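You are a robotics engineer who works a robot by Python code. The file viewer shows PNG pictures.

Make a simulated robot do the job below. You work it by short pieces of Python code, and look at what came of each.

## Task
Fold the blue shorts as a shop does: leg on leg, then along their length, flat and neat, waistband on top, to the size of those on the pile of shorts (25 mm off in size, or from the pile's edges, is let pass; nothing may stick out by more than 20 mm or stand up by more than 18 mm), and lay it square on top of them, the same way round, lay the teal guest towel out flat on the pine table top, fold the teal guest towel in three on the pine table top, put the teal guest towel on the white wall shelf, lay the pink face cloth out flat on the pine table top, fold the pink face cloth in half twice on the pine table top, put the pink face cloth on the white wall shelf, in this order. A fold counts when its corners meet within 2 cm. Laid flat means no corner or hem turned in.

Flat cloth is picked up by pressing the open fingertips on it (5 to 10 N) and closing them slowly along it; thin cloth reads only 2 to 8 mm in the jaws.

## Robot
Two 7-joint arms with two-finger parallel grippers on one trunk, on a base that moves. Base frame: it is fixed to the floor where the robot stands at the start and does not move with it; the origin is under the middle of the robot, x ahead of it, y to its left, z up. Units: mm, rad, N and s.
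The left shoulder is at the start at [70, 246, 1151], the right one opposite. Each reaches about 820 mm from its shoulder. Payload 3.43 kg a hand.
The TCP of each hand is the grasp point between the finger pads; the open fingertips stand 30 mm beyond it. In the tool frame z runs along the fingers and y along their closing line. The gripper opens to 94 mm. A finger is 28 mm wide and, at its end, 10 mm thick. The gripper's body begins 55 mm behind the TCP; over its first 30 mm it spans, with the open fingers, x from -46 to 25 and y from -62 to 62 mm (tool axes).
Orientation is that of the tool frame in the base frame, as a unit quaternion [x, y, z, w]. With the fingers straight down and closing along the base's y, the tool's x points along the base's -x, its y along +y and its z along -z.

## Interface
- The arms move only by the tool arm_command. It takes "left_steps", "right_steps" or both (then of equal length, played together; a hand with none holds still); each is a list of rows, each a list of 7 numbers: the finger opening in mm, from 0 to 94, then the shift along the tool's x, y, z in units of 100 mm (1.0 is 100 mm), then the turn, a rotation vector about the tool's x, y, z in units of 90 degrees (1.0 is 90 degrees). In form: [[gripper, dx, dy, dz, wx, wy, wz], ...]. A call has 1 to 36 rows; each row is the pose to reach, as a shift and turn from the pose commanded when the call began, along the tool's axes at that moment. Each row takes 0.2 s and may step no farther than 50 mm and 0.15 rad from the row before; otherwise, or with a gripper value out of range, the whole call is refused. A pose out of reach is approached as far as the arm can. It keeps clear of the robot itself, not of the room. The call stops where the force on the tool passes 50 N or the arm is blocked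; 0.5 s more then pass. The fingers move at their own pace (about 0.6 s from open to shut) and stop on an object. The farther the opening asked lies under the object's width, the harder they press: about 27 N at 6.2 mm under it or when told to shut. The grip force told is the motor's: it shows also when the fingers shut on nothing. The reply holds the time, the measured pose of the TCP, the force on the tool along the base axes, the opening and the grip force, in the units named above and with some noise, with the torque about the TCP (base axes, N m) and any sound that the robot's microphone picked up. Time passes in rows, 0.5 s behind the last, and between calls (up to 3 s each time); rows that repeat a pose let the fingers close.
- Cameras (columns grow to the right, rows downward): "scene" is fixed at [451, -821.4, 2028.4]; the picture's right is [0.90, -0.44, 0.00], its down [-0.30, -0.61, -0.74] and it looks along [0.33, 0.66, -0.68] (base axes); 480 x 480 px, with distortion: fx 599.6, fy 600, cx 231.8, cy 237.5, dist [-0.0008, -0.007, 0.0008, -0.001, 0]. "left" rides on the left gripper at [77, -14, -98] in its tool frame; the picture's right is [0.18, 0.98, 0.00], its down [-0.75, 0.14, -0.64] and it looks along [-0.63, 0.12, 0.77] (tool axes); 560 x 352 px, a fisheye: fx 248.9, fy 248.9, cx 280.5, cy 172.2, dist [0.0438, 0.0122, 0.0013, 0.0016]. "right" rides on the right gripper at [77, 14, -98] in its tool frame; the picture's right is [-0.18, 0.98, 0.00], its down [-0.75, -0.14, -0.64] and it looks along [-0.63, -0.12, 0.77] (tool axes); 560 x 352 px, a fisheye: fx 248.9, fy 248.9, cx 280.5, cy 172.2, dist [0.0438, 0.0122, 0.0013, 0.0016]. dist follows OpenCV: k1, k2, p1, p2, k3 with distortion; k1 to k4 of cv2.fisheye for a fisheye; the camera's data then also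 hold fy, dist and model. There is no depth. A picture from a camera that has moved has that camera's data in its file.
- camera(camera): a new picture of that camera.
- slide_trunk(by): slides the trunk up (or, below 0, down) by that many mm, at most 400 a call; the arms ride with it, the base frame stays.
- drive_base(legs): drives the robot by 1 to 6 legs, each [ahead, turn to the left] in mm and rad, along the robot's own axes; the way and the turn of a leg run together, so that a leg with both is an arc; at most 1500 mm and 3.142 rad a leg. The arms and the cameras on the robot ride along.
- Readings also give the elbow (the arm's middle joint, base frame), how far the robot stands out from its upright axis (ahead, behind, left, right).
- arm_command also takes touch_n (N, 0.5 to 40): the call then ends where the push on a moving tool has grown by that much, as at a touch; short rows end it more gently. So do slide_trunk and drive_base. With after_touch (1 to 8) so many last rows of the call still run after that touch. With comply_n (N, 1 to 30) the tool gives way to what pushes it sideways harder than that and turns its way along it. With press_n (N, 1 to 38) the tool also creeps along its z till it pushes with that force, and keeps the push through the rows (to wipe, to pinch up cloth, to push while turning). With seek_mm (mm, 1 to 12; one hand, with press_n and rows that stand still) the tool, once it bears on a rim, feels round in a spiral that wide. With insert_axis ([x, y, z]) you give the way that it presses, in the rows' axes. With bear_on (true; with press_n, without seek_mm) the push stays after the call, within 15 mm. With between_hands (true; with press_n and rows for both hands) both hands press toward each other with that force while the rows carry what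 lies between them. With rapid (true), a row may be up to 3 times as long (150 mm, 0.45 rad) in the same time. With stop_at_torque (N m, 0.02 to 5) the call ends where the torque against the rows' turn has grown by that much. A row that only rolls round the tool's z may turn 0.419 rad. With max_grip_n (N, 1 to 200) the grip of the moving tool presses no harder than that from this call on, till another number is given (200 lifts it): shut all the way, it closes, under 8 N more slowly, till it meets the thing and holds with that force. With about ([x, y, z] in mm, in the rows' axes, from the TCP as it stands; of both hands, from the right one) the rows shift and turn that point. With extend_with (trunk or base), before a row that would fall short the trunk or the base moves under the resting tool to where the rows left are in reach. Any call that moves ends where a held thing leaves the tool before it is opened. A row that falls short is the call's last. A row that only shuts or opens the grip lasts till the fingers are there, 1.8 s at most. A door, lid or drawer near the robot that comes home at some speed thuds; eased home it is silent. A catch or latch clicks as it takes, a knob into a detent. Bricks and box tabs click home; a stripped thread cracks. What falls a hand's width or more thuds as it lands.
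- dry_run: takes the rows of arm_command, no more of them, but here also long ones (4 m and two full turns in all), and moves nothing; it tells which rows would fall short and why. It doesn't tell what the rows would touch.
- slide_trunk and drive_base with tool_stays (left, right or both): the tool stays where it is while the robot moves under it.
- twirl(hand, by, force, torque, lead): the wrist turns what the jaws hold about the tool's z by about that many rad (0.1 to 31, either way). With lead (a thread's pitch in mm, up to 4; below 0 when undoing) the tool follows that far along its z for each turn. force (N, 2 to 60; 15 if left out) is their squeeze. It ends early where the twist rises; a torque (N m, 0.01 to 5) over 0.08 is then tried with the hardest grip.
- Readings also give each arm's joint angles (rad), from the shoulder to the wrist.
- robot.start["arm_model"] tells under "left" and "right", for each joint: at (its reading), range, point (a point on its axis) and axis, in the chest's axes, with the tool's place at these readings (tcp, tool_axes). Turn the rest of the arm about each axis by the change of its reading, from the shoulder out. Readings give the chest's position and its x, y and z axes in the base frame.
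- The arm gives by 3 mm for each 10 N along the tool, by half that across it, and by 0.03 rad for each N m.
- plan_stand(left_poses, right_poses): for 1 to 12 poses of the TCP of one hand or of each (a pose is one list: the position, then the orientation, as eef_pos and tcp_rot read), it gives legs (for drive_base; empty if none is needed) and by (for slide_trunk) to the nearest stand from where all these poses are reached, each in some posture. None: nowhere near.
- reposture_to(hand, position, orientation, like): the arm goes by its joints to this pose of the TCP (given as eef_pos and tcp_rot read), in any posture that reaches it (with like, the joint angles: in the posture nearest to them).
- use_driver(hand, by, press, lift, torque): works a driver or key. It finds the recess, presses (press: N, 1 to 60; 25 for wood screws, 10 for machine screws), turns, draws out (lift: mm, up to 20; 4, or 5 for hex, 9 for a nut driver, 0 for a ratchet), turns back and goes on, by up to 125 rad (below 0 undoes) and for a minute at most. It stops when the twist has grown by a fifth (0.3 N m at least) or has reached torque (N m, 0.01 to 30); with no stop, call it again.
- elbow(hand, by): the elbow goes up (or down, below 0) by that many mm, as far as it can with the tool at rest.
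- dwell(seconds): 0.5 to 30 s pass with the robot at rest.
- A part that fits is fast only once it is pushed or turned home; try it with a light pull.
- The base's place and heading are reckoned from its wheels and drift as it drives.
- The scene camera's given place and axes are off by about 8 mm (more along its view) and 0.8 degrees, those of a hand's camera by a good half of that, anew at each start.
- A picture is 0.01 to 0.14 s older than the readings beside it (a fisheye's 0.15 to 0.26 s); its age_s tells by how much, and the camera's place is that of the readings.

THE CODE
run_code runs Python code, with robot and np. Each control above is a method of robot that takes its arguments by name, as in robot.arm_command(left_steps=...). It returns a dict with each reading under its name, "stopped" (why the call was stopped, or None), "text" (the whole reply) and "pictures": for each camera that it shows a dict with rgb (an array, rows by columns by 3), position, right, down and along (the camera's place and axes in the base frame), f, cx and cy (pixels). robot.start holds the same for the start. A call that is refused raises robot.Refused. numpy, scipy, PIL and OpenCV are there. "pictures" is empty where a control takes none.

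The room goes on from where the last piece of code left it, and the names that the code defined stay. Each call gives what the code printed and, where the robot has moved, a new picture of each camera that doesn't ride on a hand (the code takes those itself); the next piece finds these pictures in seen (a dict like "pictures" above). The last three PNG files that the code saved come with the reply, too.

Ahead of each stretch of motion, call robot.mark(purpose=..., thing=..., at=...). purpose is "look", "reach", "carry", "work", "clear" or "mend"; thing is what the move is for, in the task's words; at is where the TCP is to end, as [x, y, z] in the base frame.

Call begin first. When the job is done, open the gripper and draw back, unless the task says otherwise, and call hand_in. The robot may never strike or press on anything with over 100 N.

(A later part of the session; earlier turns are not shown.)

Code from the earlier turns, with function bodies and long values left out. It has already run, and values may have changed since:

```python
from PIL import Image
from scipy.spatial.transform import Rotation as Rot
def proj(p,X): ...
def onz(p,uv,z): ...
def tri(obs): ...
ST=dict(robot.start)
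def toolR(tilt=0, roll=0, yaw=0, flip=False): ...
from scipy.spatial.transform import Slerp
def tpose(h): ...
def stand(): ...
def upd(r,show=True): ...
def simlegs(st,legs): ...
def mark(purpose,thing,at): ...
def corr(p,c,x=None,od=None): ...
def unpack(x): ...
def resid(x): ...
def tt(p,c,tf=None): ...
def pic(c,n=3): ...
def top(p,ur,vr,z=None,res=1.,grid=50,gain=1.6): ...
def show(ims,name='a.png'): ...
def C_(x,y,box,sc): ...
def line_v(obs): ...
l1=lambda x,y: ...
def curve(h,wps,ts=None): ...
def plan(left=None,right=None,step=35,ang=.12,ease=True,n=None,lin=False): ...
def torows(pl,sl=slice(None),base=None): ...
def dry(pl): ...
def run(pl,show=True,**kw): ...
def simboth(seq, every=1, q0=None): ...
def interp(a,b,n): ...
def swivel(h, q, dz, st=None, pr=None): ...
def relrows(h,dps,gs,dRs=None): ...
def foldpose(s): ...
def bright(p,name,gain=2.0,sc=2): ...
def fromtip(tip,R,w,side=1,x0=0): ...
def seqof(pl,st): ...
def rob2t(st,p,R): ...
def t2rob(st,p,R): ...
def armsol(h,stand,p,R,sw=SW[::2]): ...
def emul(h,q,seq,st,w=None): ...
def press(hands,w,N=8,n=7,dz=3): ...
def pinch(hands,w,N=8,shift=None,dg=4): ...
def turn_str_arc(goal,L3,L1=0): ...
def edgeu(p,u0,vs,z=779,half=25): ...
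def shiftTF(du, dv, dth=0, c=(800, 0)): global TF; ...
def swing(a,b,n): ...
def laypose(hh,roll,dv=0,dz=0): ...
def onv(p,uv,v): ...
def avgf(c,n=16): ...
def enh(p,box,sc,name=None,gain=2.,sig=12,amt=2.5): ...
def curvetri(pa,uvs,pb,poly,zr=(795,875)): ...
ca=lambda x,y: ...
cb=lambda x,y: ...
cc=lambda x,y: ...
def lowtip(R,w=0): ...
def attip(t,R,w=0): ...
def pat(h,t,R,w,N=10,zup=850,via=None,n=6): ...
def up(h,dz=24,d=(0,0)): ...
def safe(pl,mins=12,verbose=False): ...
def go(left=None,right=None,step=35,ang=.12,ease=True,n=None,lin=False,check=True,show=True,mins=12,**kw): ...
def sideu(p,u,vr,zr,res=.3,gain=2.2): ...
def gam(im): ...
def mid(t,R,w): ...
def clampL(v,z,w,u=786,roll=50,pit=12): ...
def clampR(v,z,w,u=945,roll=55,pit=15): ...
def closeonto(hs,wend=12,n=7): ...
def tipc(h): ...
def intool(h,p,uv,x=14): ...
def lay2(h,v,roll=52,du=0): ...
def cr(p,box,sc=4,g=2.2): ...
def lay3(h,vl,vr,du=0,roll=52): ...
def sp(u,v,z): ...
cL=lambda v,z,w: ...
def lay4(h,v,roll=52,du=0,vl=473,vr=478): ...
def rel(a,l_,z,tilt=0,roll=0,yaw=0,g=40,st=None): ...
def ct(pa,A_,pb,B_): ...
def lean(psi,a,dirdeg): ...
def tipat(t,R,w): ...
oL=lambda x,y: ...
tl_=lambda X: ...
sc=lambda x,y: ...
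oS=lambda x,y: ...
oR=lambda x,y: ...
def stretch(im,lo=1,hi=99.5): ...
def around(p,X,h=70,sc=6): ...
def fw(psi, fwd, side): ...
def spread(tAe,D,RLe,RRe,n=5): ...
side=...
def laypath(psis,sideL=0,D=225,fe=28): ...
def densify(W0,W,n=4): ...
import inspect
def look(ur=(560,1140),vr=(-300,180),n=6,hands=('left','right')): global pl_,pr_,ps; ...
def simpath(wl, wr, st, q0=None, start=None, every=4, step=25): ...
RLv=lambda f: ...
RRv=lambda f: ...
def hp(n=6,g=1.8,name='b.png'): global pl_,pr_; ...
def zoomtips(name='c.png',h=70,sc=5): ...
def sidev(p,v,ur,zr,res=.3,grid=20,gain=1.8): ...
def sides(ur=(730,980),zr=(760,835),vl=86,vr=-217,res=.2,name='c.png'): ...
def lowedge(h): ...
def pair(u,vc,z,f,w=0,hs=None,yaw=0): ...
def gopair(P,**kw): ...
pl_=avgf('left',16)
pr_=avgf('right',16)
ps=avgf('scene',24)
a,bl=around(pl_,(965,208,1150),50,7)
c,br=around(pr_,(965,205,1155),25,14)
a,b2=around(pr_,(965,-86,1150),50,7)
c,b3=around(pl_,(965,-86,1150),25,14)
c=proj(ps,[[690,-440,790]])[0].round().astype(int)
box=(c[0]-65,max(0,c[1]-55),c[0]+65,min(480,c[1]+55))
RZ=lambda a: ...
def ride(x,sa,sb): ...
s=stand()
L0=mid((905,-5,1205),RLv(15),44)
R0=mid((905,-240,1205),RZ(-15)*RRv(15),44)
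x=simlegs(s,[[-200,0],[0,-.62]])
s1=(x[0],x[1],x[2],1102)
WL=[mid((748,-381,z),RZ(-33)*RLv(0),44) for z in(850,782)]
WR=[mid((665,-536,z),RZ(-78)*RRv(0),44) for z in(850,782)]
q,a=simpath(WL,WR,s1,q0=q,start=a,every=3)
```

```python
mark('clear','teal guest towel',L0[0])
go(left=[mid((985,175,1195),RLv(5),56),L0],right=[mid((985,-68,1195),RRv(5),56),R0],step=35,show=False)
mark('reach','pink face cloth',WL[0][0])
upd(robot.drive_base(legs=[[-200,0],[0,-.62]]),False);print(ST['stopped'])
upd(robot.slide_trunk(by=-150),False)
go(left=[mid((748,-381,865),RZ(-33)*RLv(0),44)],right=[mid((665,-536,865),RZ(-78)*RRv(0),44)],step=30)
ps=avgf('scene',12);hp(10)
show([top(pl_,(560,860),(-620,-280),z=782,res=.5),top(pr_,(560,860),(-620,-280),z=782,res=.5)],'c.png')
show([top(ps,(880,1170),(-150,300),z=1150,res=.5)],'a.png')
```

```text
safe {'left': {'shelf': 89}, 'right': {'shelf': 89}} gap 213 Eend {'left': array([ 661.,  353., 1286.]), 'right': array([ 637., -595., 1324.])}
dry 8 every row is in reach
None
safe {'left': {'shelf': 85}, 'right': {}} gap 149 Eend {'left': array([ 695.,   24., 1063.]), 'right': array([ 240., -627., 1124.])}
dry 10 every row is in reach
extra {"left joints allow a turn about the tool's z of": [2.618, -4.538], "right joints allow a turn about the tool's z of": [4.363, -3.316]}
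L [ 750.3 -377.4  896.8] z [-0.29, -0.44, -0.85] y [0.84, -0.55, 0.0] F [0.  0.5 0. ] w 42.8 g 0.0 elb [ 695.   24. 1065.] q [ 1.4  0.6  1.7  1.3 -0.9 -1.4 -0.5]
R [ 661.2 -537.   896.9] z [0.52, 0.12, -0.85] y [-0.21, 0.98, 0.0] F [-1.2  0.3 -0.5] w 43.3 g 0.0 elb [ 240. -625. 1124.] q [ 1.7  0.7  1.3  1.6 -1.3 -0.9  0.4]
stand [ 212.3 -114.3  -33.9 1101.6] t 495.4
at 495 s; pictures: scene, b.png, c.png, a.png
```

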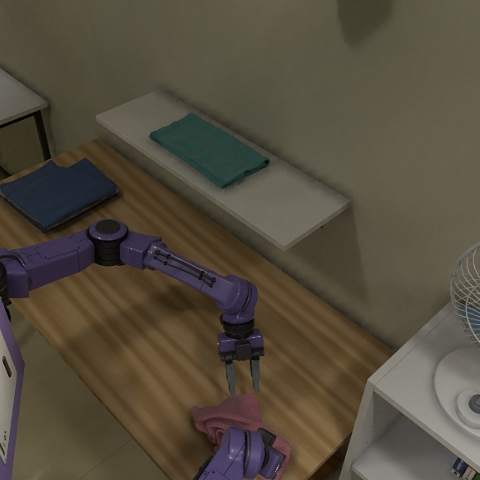

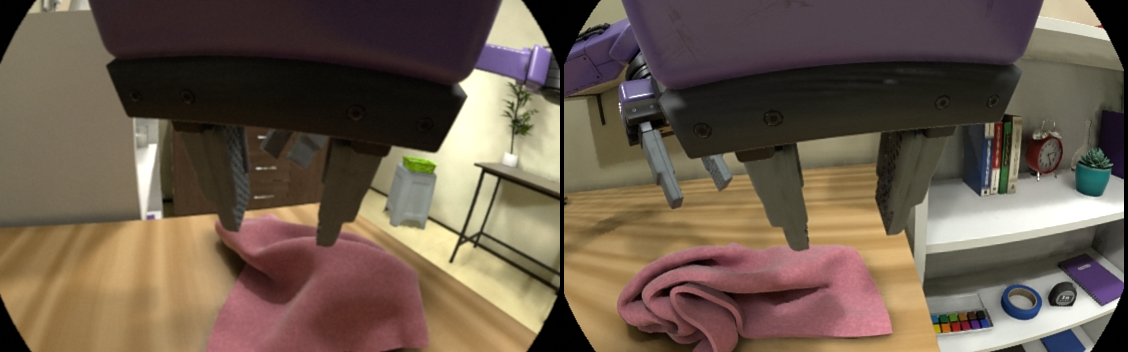

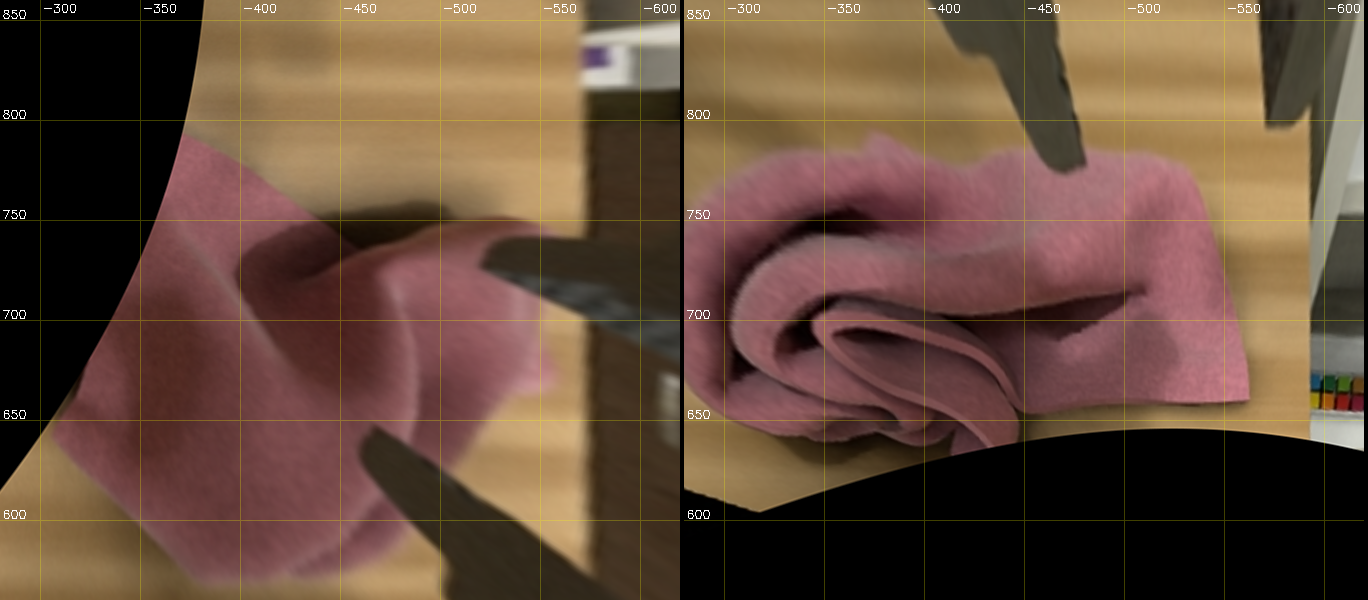

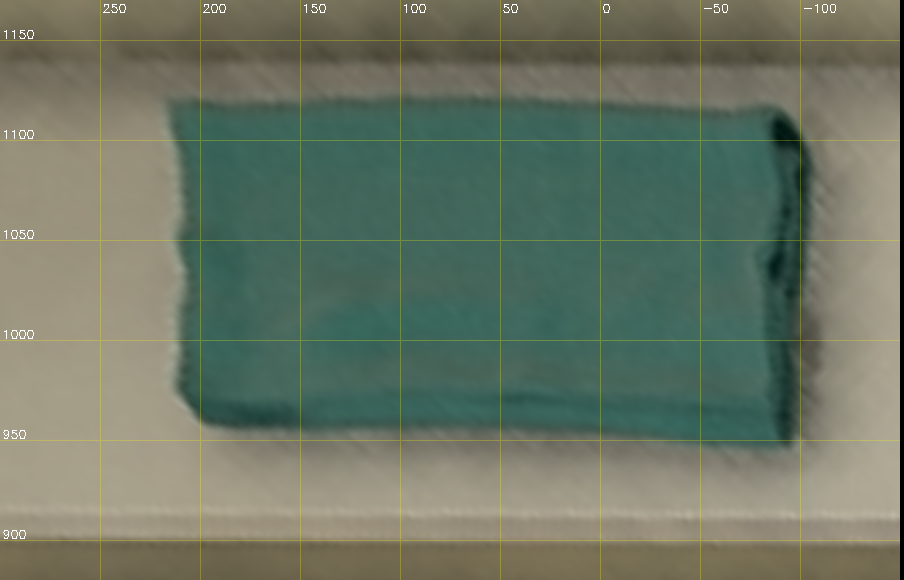

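```python
pl_=avgf('left',16);pr_=avgf('right',16)
Image.fromarray(enh(pl_,(115,0,365,150),5,None,1.6,10,1.5)[::-1,::-1]).save('a.png')
Image.fromarray(enh(pr_,(215,0,520,125),5,None,1.6,10,1.5)[::-1,::-1]).save('b.png')
show([top(ps,(560,860),(-620,-280),z=782,res=.5)],'c.png')
```

```text
at 495 s; pictures: a.png, b.png, c.png
```

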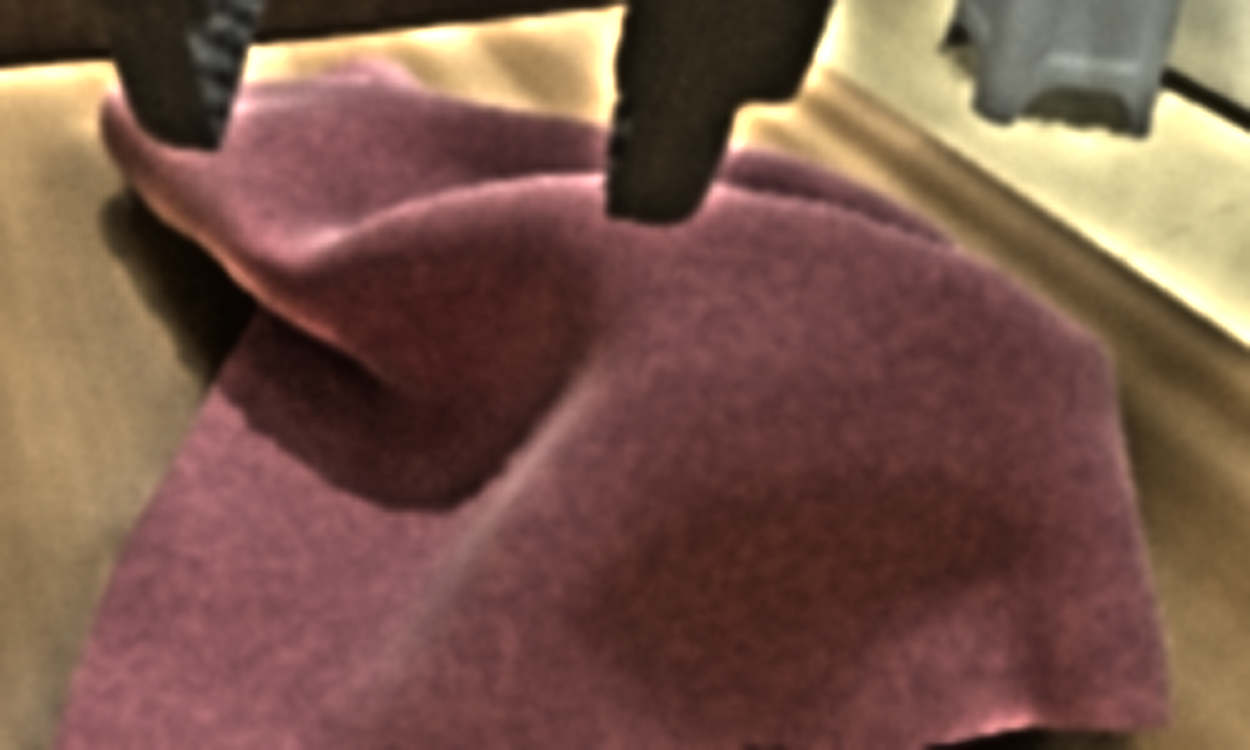

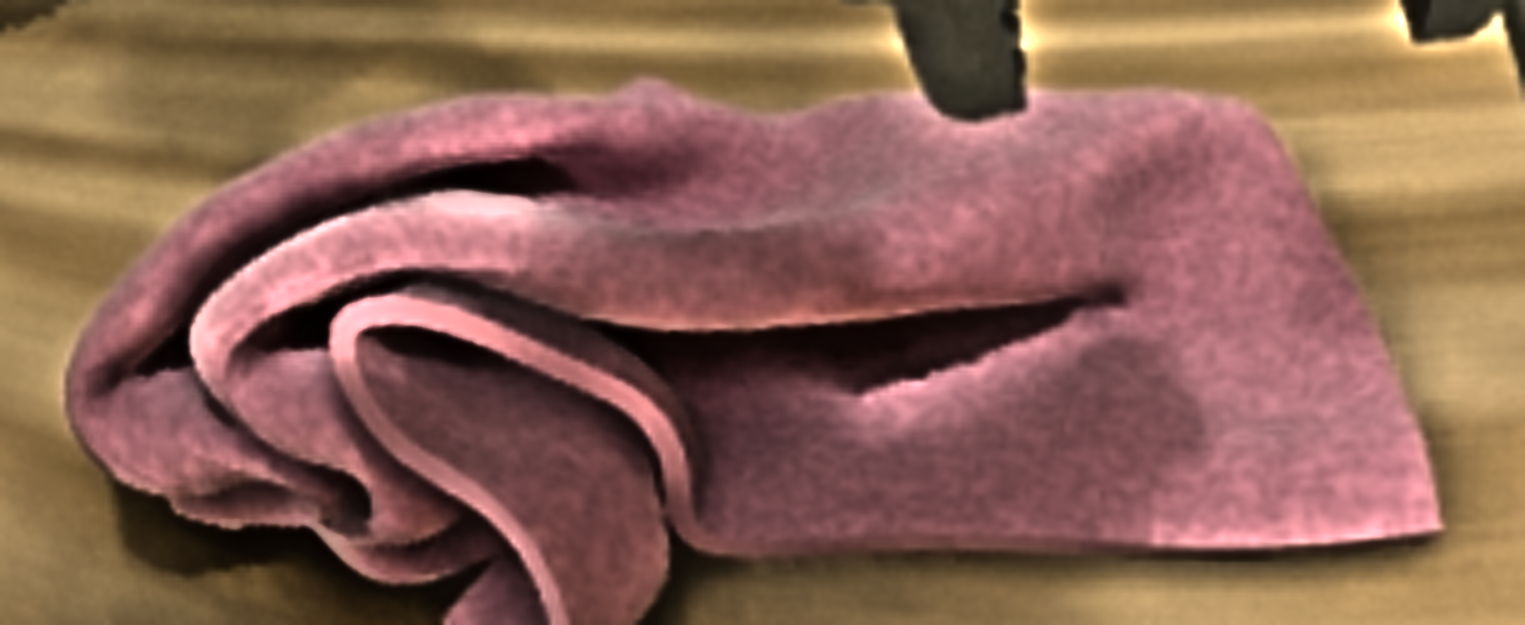

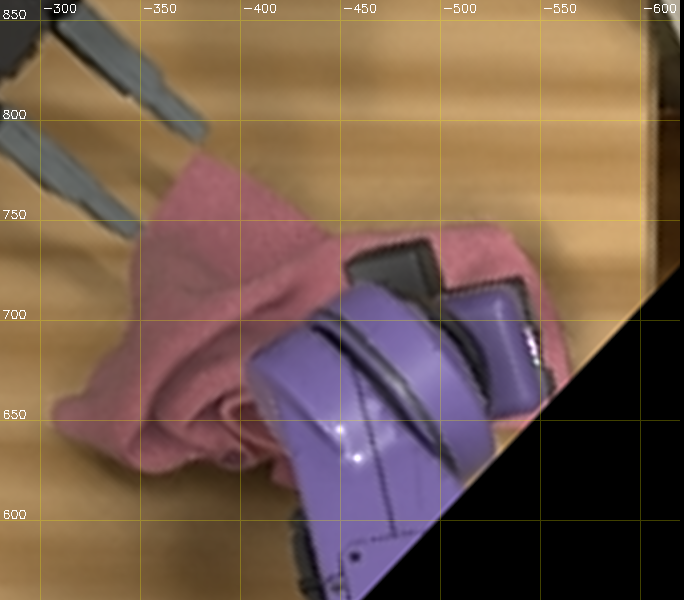

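```python
RL1=toolR(25,yaw=-35);RR1=RZ(-86)*RRv(0)
L=mid((759,-378,812),RL1,42);Rr=mid((676,-530,808),RR1,42)
mark('reach','pink face cloth',L[0]-[0,0,30])
go(left=[mid((756,-378,850),Slerp([0,1],Rot.concatenate([tpose('left')[1],RL1]))(.65),42),L],right=[mid((672,-532,835),RZ(-83)*RRv(0),42),Rr],step=25)
hp(12)
show([top(pl_,(680,830),(-460,-310),z=781,res=.25,grid=20),top(pr_,(620,770),(-600,-450),z=781,res=.25,grid=20)],'c.png')
```

```text
safe {'left': {'shelf': 87}, 'right': {'table': 86}} gap 102 Eend {'left': array([ 693.,   -8., 1106.]), 'right': array([ 263., -617., 1109.])}
dry 16 every row is in reach
extra {"left joints allow a turn about the tool's z of": [4.538, -1.396], "right joints allow a turn about the tool's z of": [4.363, -3.491]}
L [ 759.1 -378.4  845.2] z [0.35, -0.24, -0.9] y [0.57, 0.82, 0.0] F [-1.4 -0.1 -0.1] w 42.8 g 0.0 elb [ 693.   -8. 1102.] q [ 1.6  0.5  1.3  1.6 -1.6 -1.3  1.6]
R [ 672.9 -529.8  841.2] z [0.53, 0.04, -0.85] y [-0.07, 1.0, -0.0] F [-0.7 -0.2 -0.1] w 43.3 g 0.0 elb [ 264. -615. 1109.] q [ 1.6  0.6  1.2  1.6 -1.5 -0.8  0.6]
stand [ 212.3 -114.3  -33.9 1101.9] t 499.7
at 500 s; pictures: scene, b.png, c.png
```

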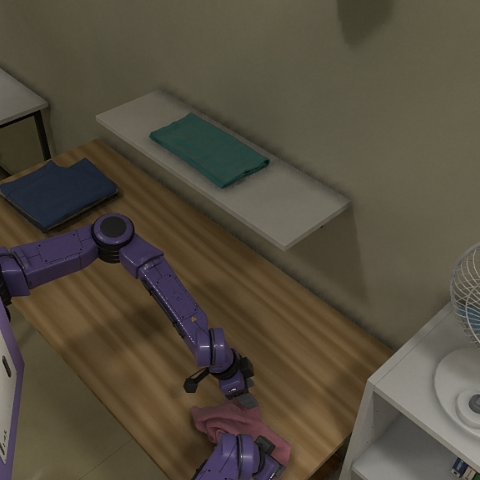

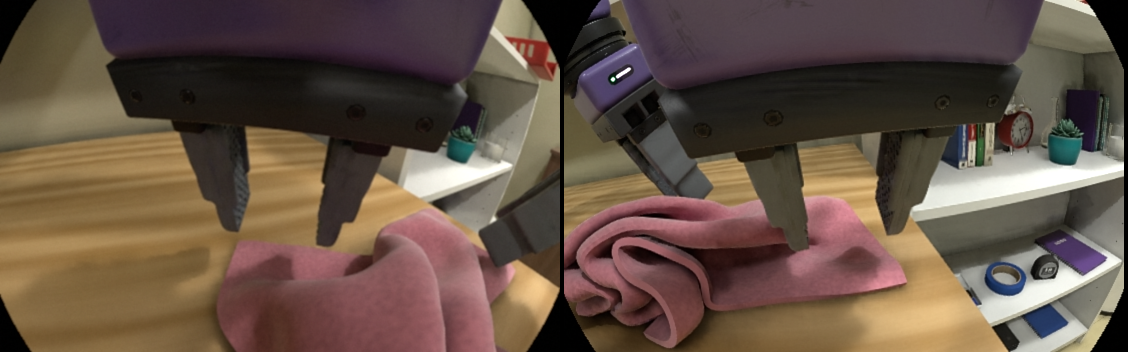

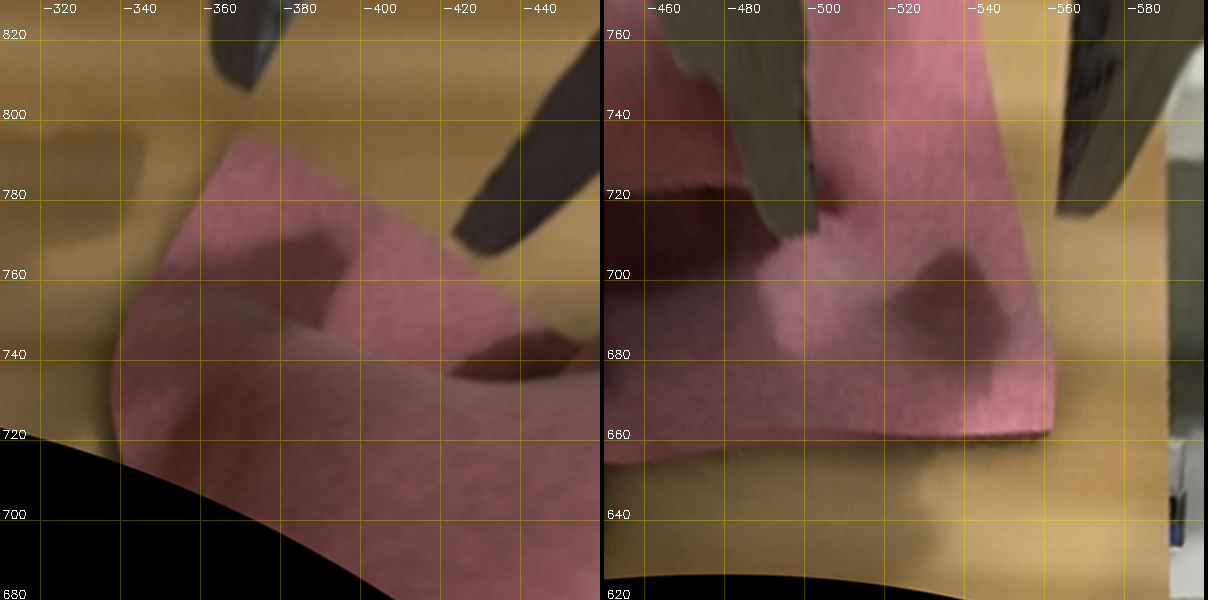

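```python
RL1=toolR(25,yaw=-33)
L=mid((764,-383,789),RL1,42);Rr=mid((679,-533,789),RR1,42)
go(left=[L],right=[Rr],step=12,check=False,show=False)
press(['left','right'],42,8,n=6)
pinch(['left','right'],42,8,shift={'left':(-5,-8,0),'right':(-1,10,0)},dg=6)
hp();zoomtips(h=70,sc=5)
```

```text
extra {'left_mean force': [-1.82, -0.58, 5.6], 'right_mean force': [-2.06, -1.66, 5.29], "left joints allow a turn about the tool's z of": [4.538, -1.396], "right joints allow a turn about the tool's z of": [4.363, -3.491]}
L [ 765.6 -384.7  814.8] z [0.36, -0.23, -0.9] y [0.54, 0.84, -0.0] F [-2.6 -0.2  7.8] w 41.7 g 0.0 elb [ 689.  -22. 1087.] q [ 1.6  0.4  1.3  1.5 -1.6 -1.3  1.6]
R [ 677.3 -532.8  815.6] z [0.53, 0.04, -0.85] y [-0.07, 1.0, -0.0] F [-2.7 -1.   6.3] w 42.0 g 0.0 elb [ 272. -612. 1092.] q [ 1.6  0.6  1.2  1.5 -1.5 -0.8  0.6]
stand [ 212.3 -114.3  -33.9 1099.6] t 503.3
extra {'left_mean force': [-1.1, 1.87, 7.64], 'right_mean force': [-1.42, -3.12, 8.14], "left joints allow a turn about the tool's z of": [4.538, -1.396], "right joints allow a turn about the tool's z of": [2.269, -3.491]}
L [ 761.7 -392.1  814.8] z [0.36, -0.23, -0.9] y [0.54, 0.84, 0.0] F [-0.7  2.1  7.6] w 9.0 g 25.7 elb [ 687.  -30. 1088.] q [ 1.6  0.4  1.3  1.5 -1.6 -1.3  1.6]
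R [ 678.1 -522.5  815.8] z [0.54, 0.03, -0.84] y [-0.07, 1.0, -0.0] F [-2.3 -2.7  8.3] w 4.5 g 26.7 elb [ 275. -610. 1095.] q [ 1.6  0.6  1.2  1.5 -1.6 -0.8  0.6]
stand [ 212.3 -114.3  -33.9 1099.6] t 505.9
at 506 s; pictures: scene, b.png, c.png
```

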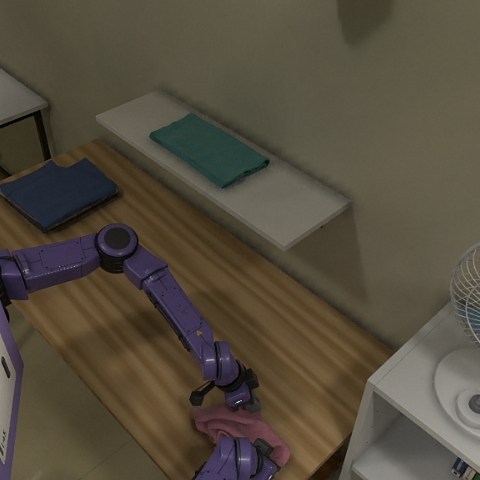

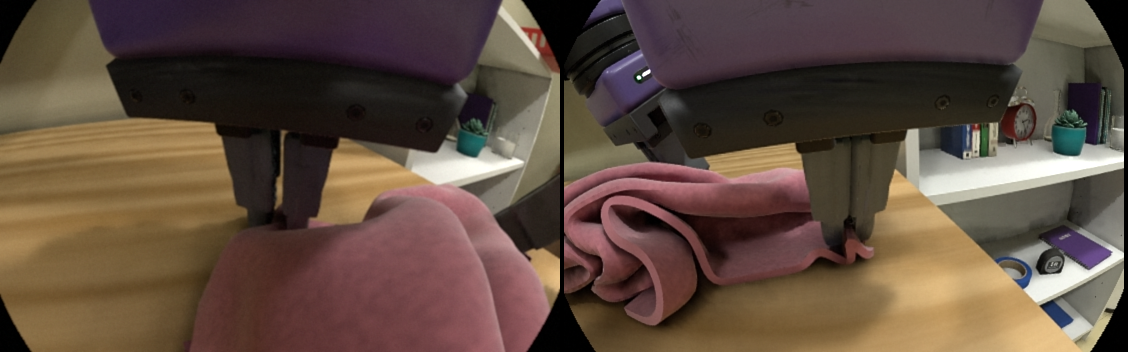

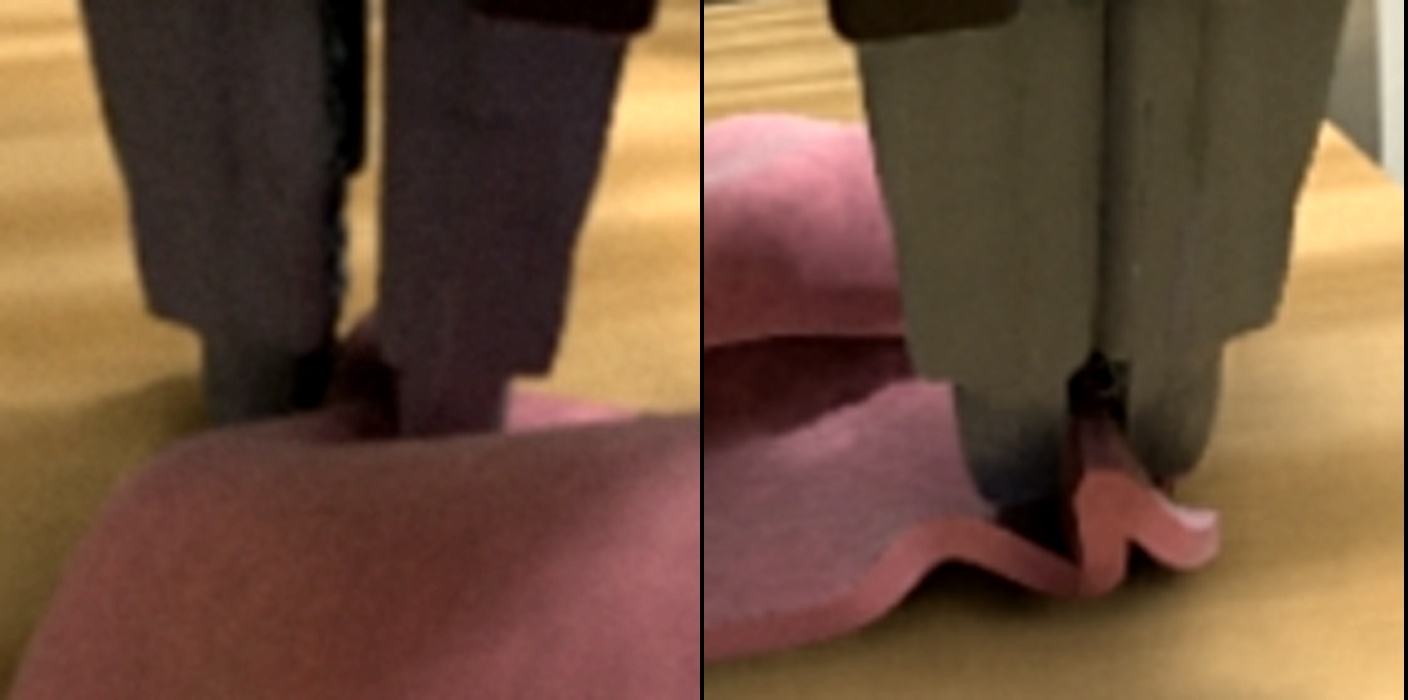

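```python
def rb(a,l,z,s=None):
    s=s or stand();return RZ(s[2]).apply([a,l,0])+[s[0],s[1],z]
hd=stand()[2]
def PL(a,l,z,t,w=0,s=None): return mid(rb(a,l,z,s),toolR(t,yaw=(s or stand())[2]),w)
def PR(a,l,z,f,dy=0,w=0,s=None): return mid(rb(a,l,z,s),RZ((s or stand())[2]+dy)*RRv(f),w)
WL=[PL(611,78,810,25),PL(595,90,880,27),PL(560,100,990,34),PL(520,102,1095,42)]
WR=[PR(614,-78,810,0,-50),PR(597,-84,880,5,-30),PR(560,-96,990,18,-8),PR(520,-98,1095,32,0)]
q,_=simpath(WL,WR,stand(),every=3);print({h:q[h].round(1) for h in q})
mark('work','pink face cloth',WL[-1][0])
go(left=WL,right=WR,step=25,touch_n=None) if False else go(left=WL,right=WR,step=25)
ps=avgf('scene',12);hp()
c=proj(ps,[rb(520,0,960)])[0].round().astype(int);box=(max(0,c[0]-110),max(0,c[1]-110),c[0]+110,min(480,c[1]+110))
show([cr(ps,box,4,1.8)],'a.png')
```

```text
0 gap 83 | l shelf 190 mg 0.83 err 0 E [ 689.  -25. 1095.] | r shelf 370 mg 0.96 err 0 E [ 270. -614. 1102.]
3 gap 102 | l shelf 185 mg 0.90 err 0 E [ 693.   -1. 1126.] | r shelf 353 mg 0.88 err 1 E [ 245. -625. 1121.]
6 gap 120 | l shelf 185 mg 0.74 err 0 E [ 692.   26. 1158.] | r shelf 348 mg 0.77 err 0 E [ 215. -634. 1139.]
9 gap 136 | l shelf 184 mg 0.62 err 0 E [ 685.   51. 1187.] | r shelf 357 mg 0.67 err 0 E [ 187. -638. 1153.]
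12 gap 141 | l shelf 207 mg 0.53 err 0 E [ 675.   70. 1214.] | r shelf 374 mg 0.55 err 0 E [ 159. -639. 1168.]
14 gap 145 | l shelf 227 mg 0.49 err 0 E [ 666.   81. 1231.] | r shelf 389 mg 0.50 err 0 E [ 144. -638. 1176.]
{'left': array([ 2.2,  0.7,  1.5,  2. , -1.2, -1.7,  1.8]), 'right': array([ 2. ,  1. ,  1.6,  2. , -1. , -1.2, -0.3])}
safe {'left': {'table': 77}, 'right': {'table': 63}} gap 81 Eend {'left': array([ 666.,   81., 1231.]), 'right': array([ 144., -638., 1176.])}
dry 17 every row is in reach
extra {"left joints allow a turn about the tool's z of": [5.236, -1.222], "right joints allow a turn about the tool's z of": [4.363, -2.793]}
L [ 696.6 -316.7 1122. ] z [0.55, -0.37, -0.75] y [0.56, 0.83, -0.0] F [-1.7 -0.6 -1.4] w 8.8 g 25.8 elb [ 667.   80. 1231.] q [ 2.2  0.7  1.4  2.  -1.2 -1.7  1.8]
R [ 575.7 -480.3 1118.2] z [0.66, 0.19, -0.73] y [-0.71, 0.48, -0.52] F [-1.2 -0.6 -1.1] w 4.2 g 26.9 elb [ 147. -637. 1179.] q [ 2.   1.   1.6  2.  -1.  -1.2 -0.3]
stand [ 212.3 -114.3  -33.9 1102.7] t 509.7
at 512 s; pictures: scene, b.png, a.png
```

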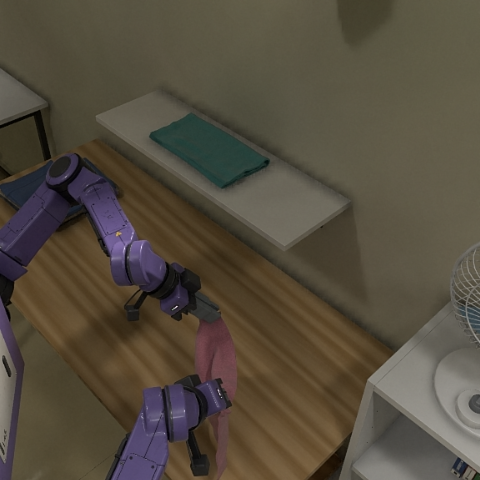

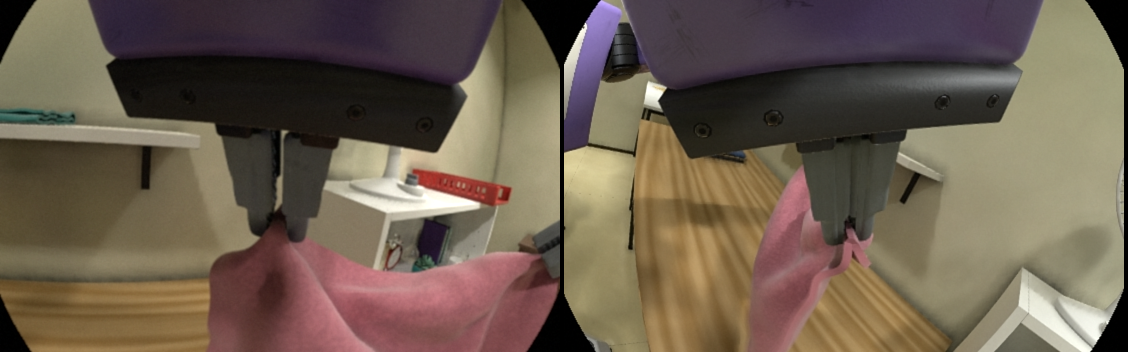

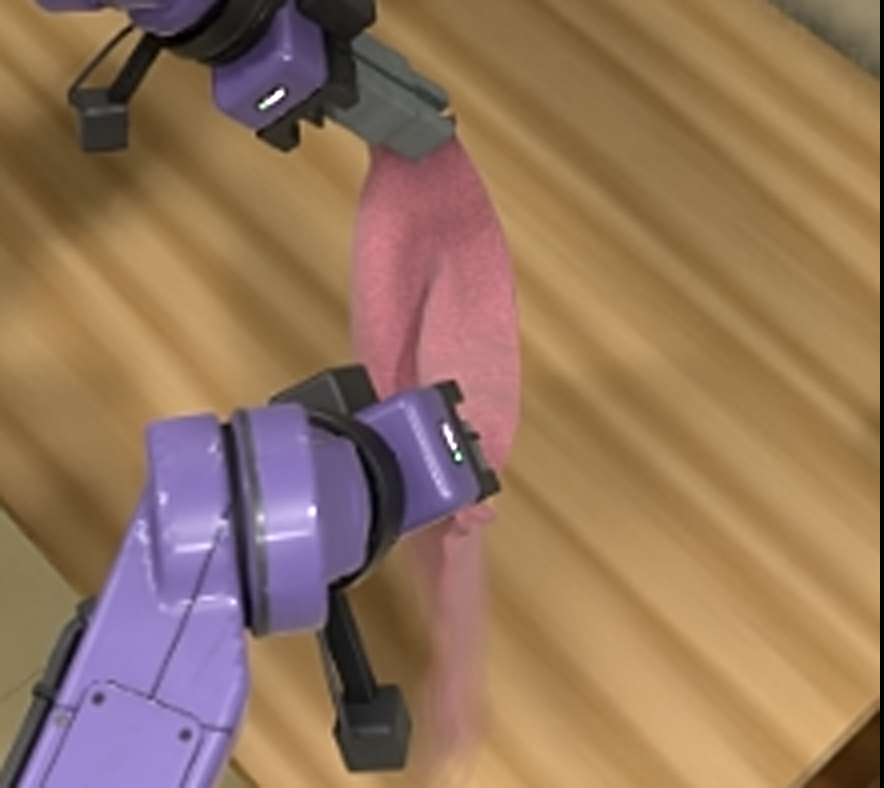

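```python
mark('carry','pink face cloth',(732,-114,1122))
upd(robot.drive_base(legs=[[0,float(np.radians(33.9))]]))
ps=avgf('scene',16);hp(8)
c=proj(ps,[rb(520,0,960)])[0].round().astype(int);box=(max(0,c[0]-110),max(0,c[1]-110),c[0]+110,min(480,c[1]+110))
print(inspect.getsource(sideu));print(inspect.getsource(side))
show([cr(ps,box,4,1.8)],'a.png')
print(edgeu(pl_,1137,[200,100,0,-100,-200,-300,-400]),edgeu(pr_,1137,[200,100,0,-100,-200,-300,-400]))
```

```text
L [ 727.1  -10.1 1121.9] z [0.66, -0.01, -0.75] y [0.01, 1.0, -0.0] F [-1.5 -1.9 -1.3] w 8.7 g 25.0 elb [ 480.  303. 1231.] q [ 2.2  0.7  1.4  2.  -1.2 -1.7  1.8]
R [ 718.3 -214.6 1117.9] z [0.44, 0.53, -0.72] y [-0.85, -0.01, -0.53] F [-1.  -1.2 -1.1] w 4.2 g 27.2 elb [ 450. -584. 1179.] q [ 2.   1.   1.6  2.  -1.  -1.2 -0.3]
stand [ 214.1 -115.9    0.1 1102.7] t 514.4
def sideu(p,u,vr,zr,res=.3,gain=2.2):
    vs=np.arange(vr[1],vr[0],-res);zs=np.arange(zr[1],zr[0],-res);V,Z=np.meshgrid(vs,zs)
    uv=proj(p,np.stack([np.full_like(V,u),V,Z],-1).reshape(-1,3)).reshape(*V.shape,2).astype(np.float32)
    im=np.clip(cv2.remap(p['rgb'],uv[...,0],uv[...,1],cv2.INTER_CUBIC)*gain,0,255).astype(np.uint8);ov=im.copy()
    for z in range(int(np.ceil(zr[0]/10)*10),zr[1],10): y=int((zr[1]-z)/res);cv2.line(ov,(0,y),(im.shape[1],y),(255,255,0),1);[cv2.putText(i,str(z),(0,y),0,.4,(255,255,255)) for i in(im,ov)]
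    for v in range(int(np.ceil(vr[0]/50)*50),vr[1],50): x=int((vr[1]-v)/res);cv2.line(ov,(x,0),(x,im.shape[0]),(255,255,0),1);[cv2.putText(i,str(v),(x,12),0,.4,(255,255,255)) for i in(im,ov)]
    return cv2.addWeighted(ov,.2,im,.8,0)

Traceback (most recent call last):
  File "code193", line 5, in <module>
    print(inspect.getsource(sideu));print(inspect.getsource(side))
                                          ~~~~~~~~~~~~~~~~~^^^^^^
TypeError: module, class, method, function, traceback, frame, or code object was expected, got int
at 517 s; pictures: scene, b.png
```

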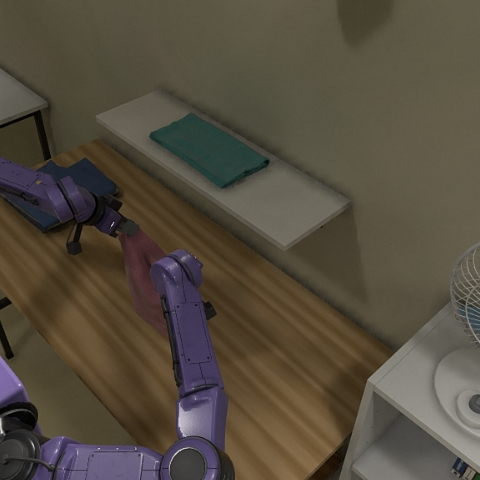

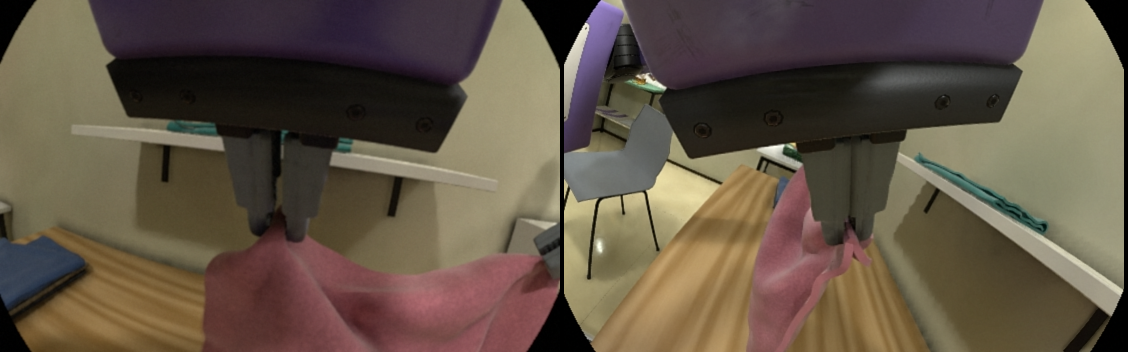

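```python
show([cr(ps,box,4,1.8)],'a.png')
show([sideu(ps,734,(-300,80),(770,1140),res=.5,gain=1.8),sideu(pl_,745,(-300,80),(900,1140),res=.5,gain=1.6)],'c.png')
print(edgeu(pl_,1137,[300,200,100]),edgeu(pr_,1137,[400,300,200,100,0,-100]),edgeu(pr_,510,[400,300,200,100,0]))
show([top(pl_,(480,1200),(-400,800),z=779,res=1.6),top(pr_,(480,1200),(-400,800),z=779,res=1.6)],'b.png')
```

```text
[(300, np.float64(1141.0)), (200, np.float64(1152.0)), (100, np.float64(1122.0))] [(400, np.float64(1142.0)), (300, np.float64(1140.5)), (200, np.float64(1143.5)), (100, np.float64(1142.5)), (0, np.float64(1146.0))] [(400, np.float64(524.5)), (300, np.float64(524.5)), (200, np.float64(525.0)), (0, np.float64(523.5))]
at 517 s; pictures: a.png, c.png, b.png
```

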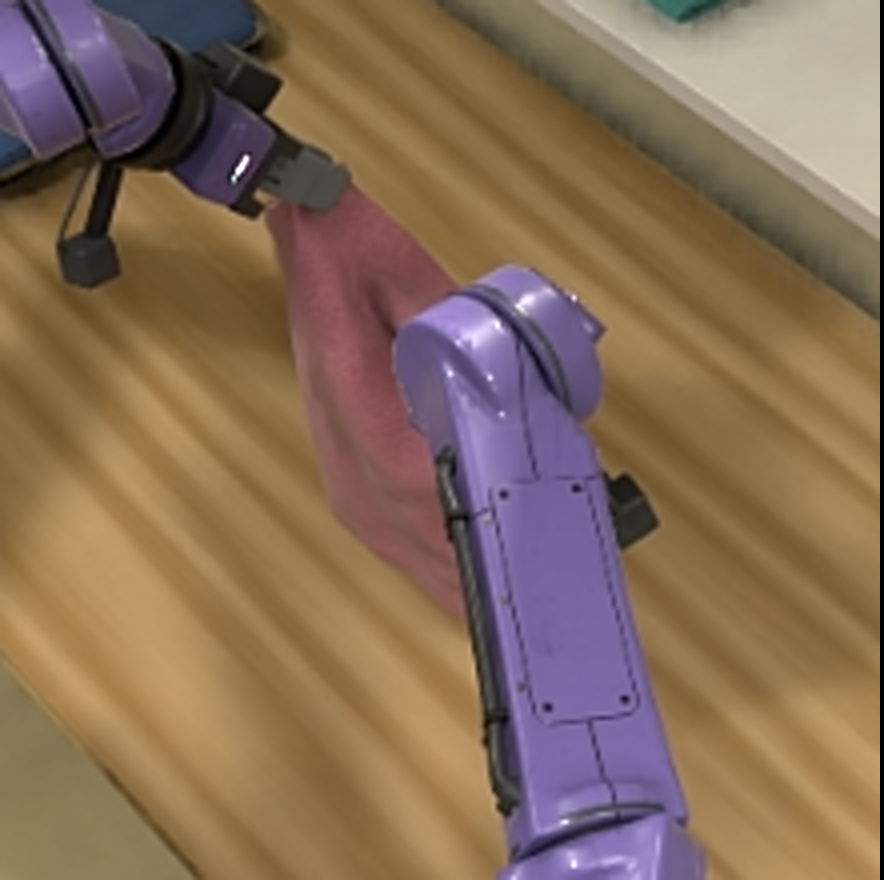

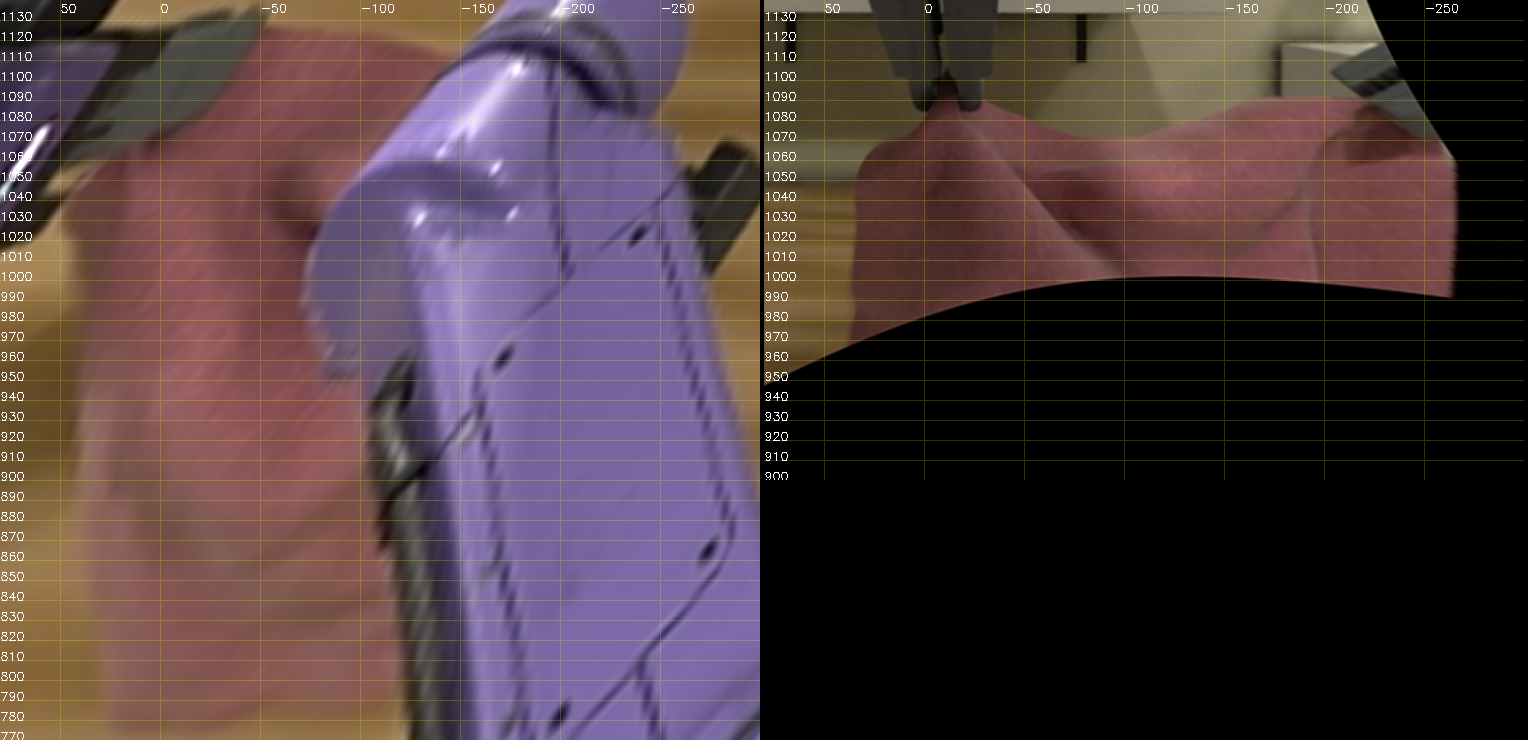

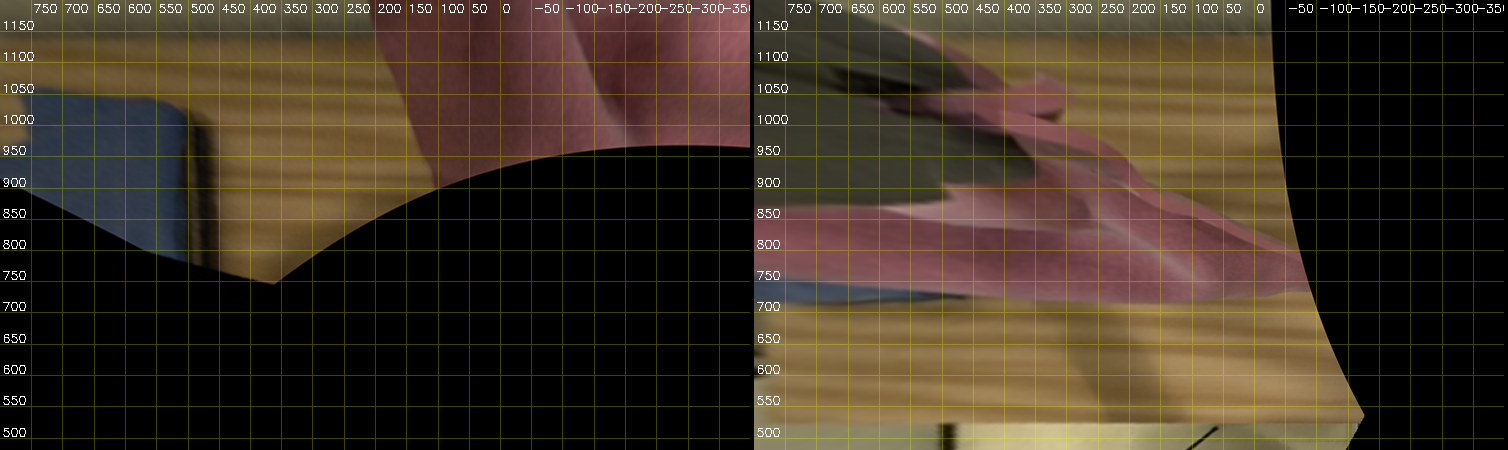

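```python
shiftTF(8,0);print(stand(),lowedge('left'),lowedge('right'))
def HL(u,v,z,t,w=0): return mid((u,v,z),toolR(t),w)
def HR(u,v,z,f,w=0,s=32): return mid((u,v,z),fw(90,f,s),w)
WL=[HL(640,-4,1108,30),HL(548,-2,1108,14)];WR=[HR(638,-221,1092,20),HR(546,-226,1084,6)]
q,a=simpath(WL,WR,stand(),every=2)
WL2=[HL(590,-2,1058,20),HL(690,-2,968,28),HL(800,-2,872,30),HL(868,-2,812,27),HL(885,-2,786,25)];WR2=[HR(582,-226,1036,10),HR(674,-226,950,16),HR(780,-226,858,14),HR(843,-226,808,6),HR(859,-226,786,0)]
q,a=simpath(WL2,WR2,stand(),q0=q,start=a,every=4)
mark('carry','pink face cloth',WL[-1][0])
go(left=WL,right=WR,step=22)
ps=avgf('scene',16);hp(8)
show([sideu(ps,546,(-300,80),(770,1140),res=.5,gain=1.8),sideu(pl_,552,(-300,80),(900,1140),res=.5,gain=1.6)],'c.png')
```

```text
(np.float64(206.07693234035955), np.float64(-115.93755596751681), np.float64(0.08921887999696997), 1102.7) [ 728.5  -10.2 1090.1] [ 727.6 -210.5 1089.9]
0 gap 150 | l shelf 226 mg 0.46 err 0 E [ 465.  305. 1238.] | r shelf 219 mg 0.45 err 0 E [ 436. -592. 1180.]
2 gap 158 | l shelf 264 mg 0.42 err 0 E [ 450.  311. 1250.] | r shelf 256 mg 0.37 err 0 E [ 420. -602. 1182.]
4 gap 165 | l shelf 298 mg 0.39 err 0 E [ 437.  314. 1261.] | r shelf 291 mg 0.30 err 0 E [ 406. -610. 1182.]
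6 gap 169 | l shelf 331 mg 0.36 err 0 E [ 425.  316. 1269.] | r shelf 326 mg 0.23 err 0 E [ 393. -617. 1180.]
7 gap 171 | l shelf 347 mg 0.35 err 0 E [ 420.  318. 1272.] | r shelf 343 mg 0.19 err 0 E [ 387. -620. 1179.]
0 gap 170 | l shelf 334 mg 0.32 err 0 E [ 427.  319. 1264.] | r shelf 332 mg 0.18 err 0 E [ 389. -621. 1173.]
4 gap 170 | l shelf 280 mg 0.30 err 0 E [ 456.  320. 1230.] | r shelf 285 mg 0.22 err 0 E [ 404. -618. 1155.]
8 gap 170 | l shelf 227 mg 0.38 err 0 E [ 484.  312. 1194.] | r shelf 240 mg 0.35 err 0 E [ 430. -607. 1138.]
12 gap 169 | l shelf 183 mg 0.62 err 0 E [ 512.  291. 1156.] | r shelf 184 mg 0.65 err 0 E [ 471. -577. 1117.]
16 gap 169 | l shelf 149 mg 0.94 err 0 E [ 538.  254. 1118.] | r shelf 126 mg 1.07 err 0 E [ 514. -529. 1088.]
20 gap 169 | l shelf 125 mg 0.76 err 0 E [ 556.  205. 1080.] | r shelf 103 mg 0.78 err 0 E [ 551. -443. 1054.]
safe {'left': {}, 'right': {}} gap 147 Eend {'left': array([ 420.,  318., 1272.]), 'right': array([ 387., -620., 1179.])}
dry 10 every row is in reach
extra {"left joints allow a turn about the tool's z of": [5.76, -1.396], "right joints allow a turn about the tool's z of": [3.316, -3.491]}
L [ 554.2   -1.9 1140.2] z [0.24, -0.0, -0.97] y [-0.0, 1.0, -0.0] F [ 0.1 -0.9 -1.2] w 8.7 g 25.0 elb [ 419.  318. 1274.] q [ 2.5  0.8  1.4  2.2 -0.4 -2.   2. ]
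R [ 542.  -230.  1117.1] z [0.09, 0.53, -0.84] y [-0.99, -0.0, -0.11] F [ 0.2 -0.2 -0.5] w 4.2 g 26.5 elb [ 383. -619. 1180.] q [ 2.2  1.2  1.6  2.3 -0.5 -1.5  0. ]
stand [ 206.1 -115.9    0.1 1102.2] t 519.0
at 522 s; pictures: scene, b.png, c.png
```

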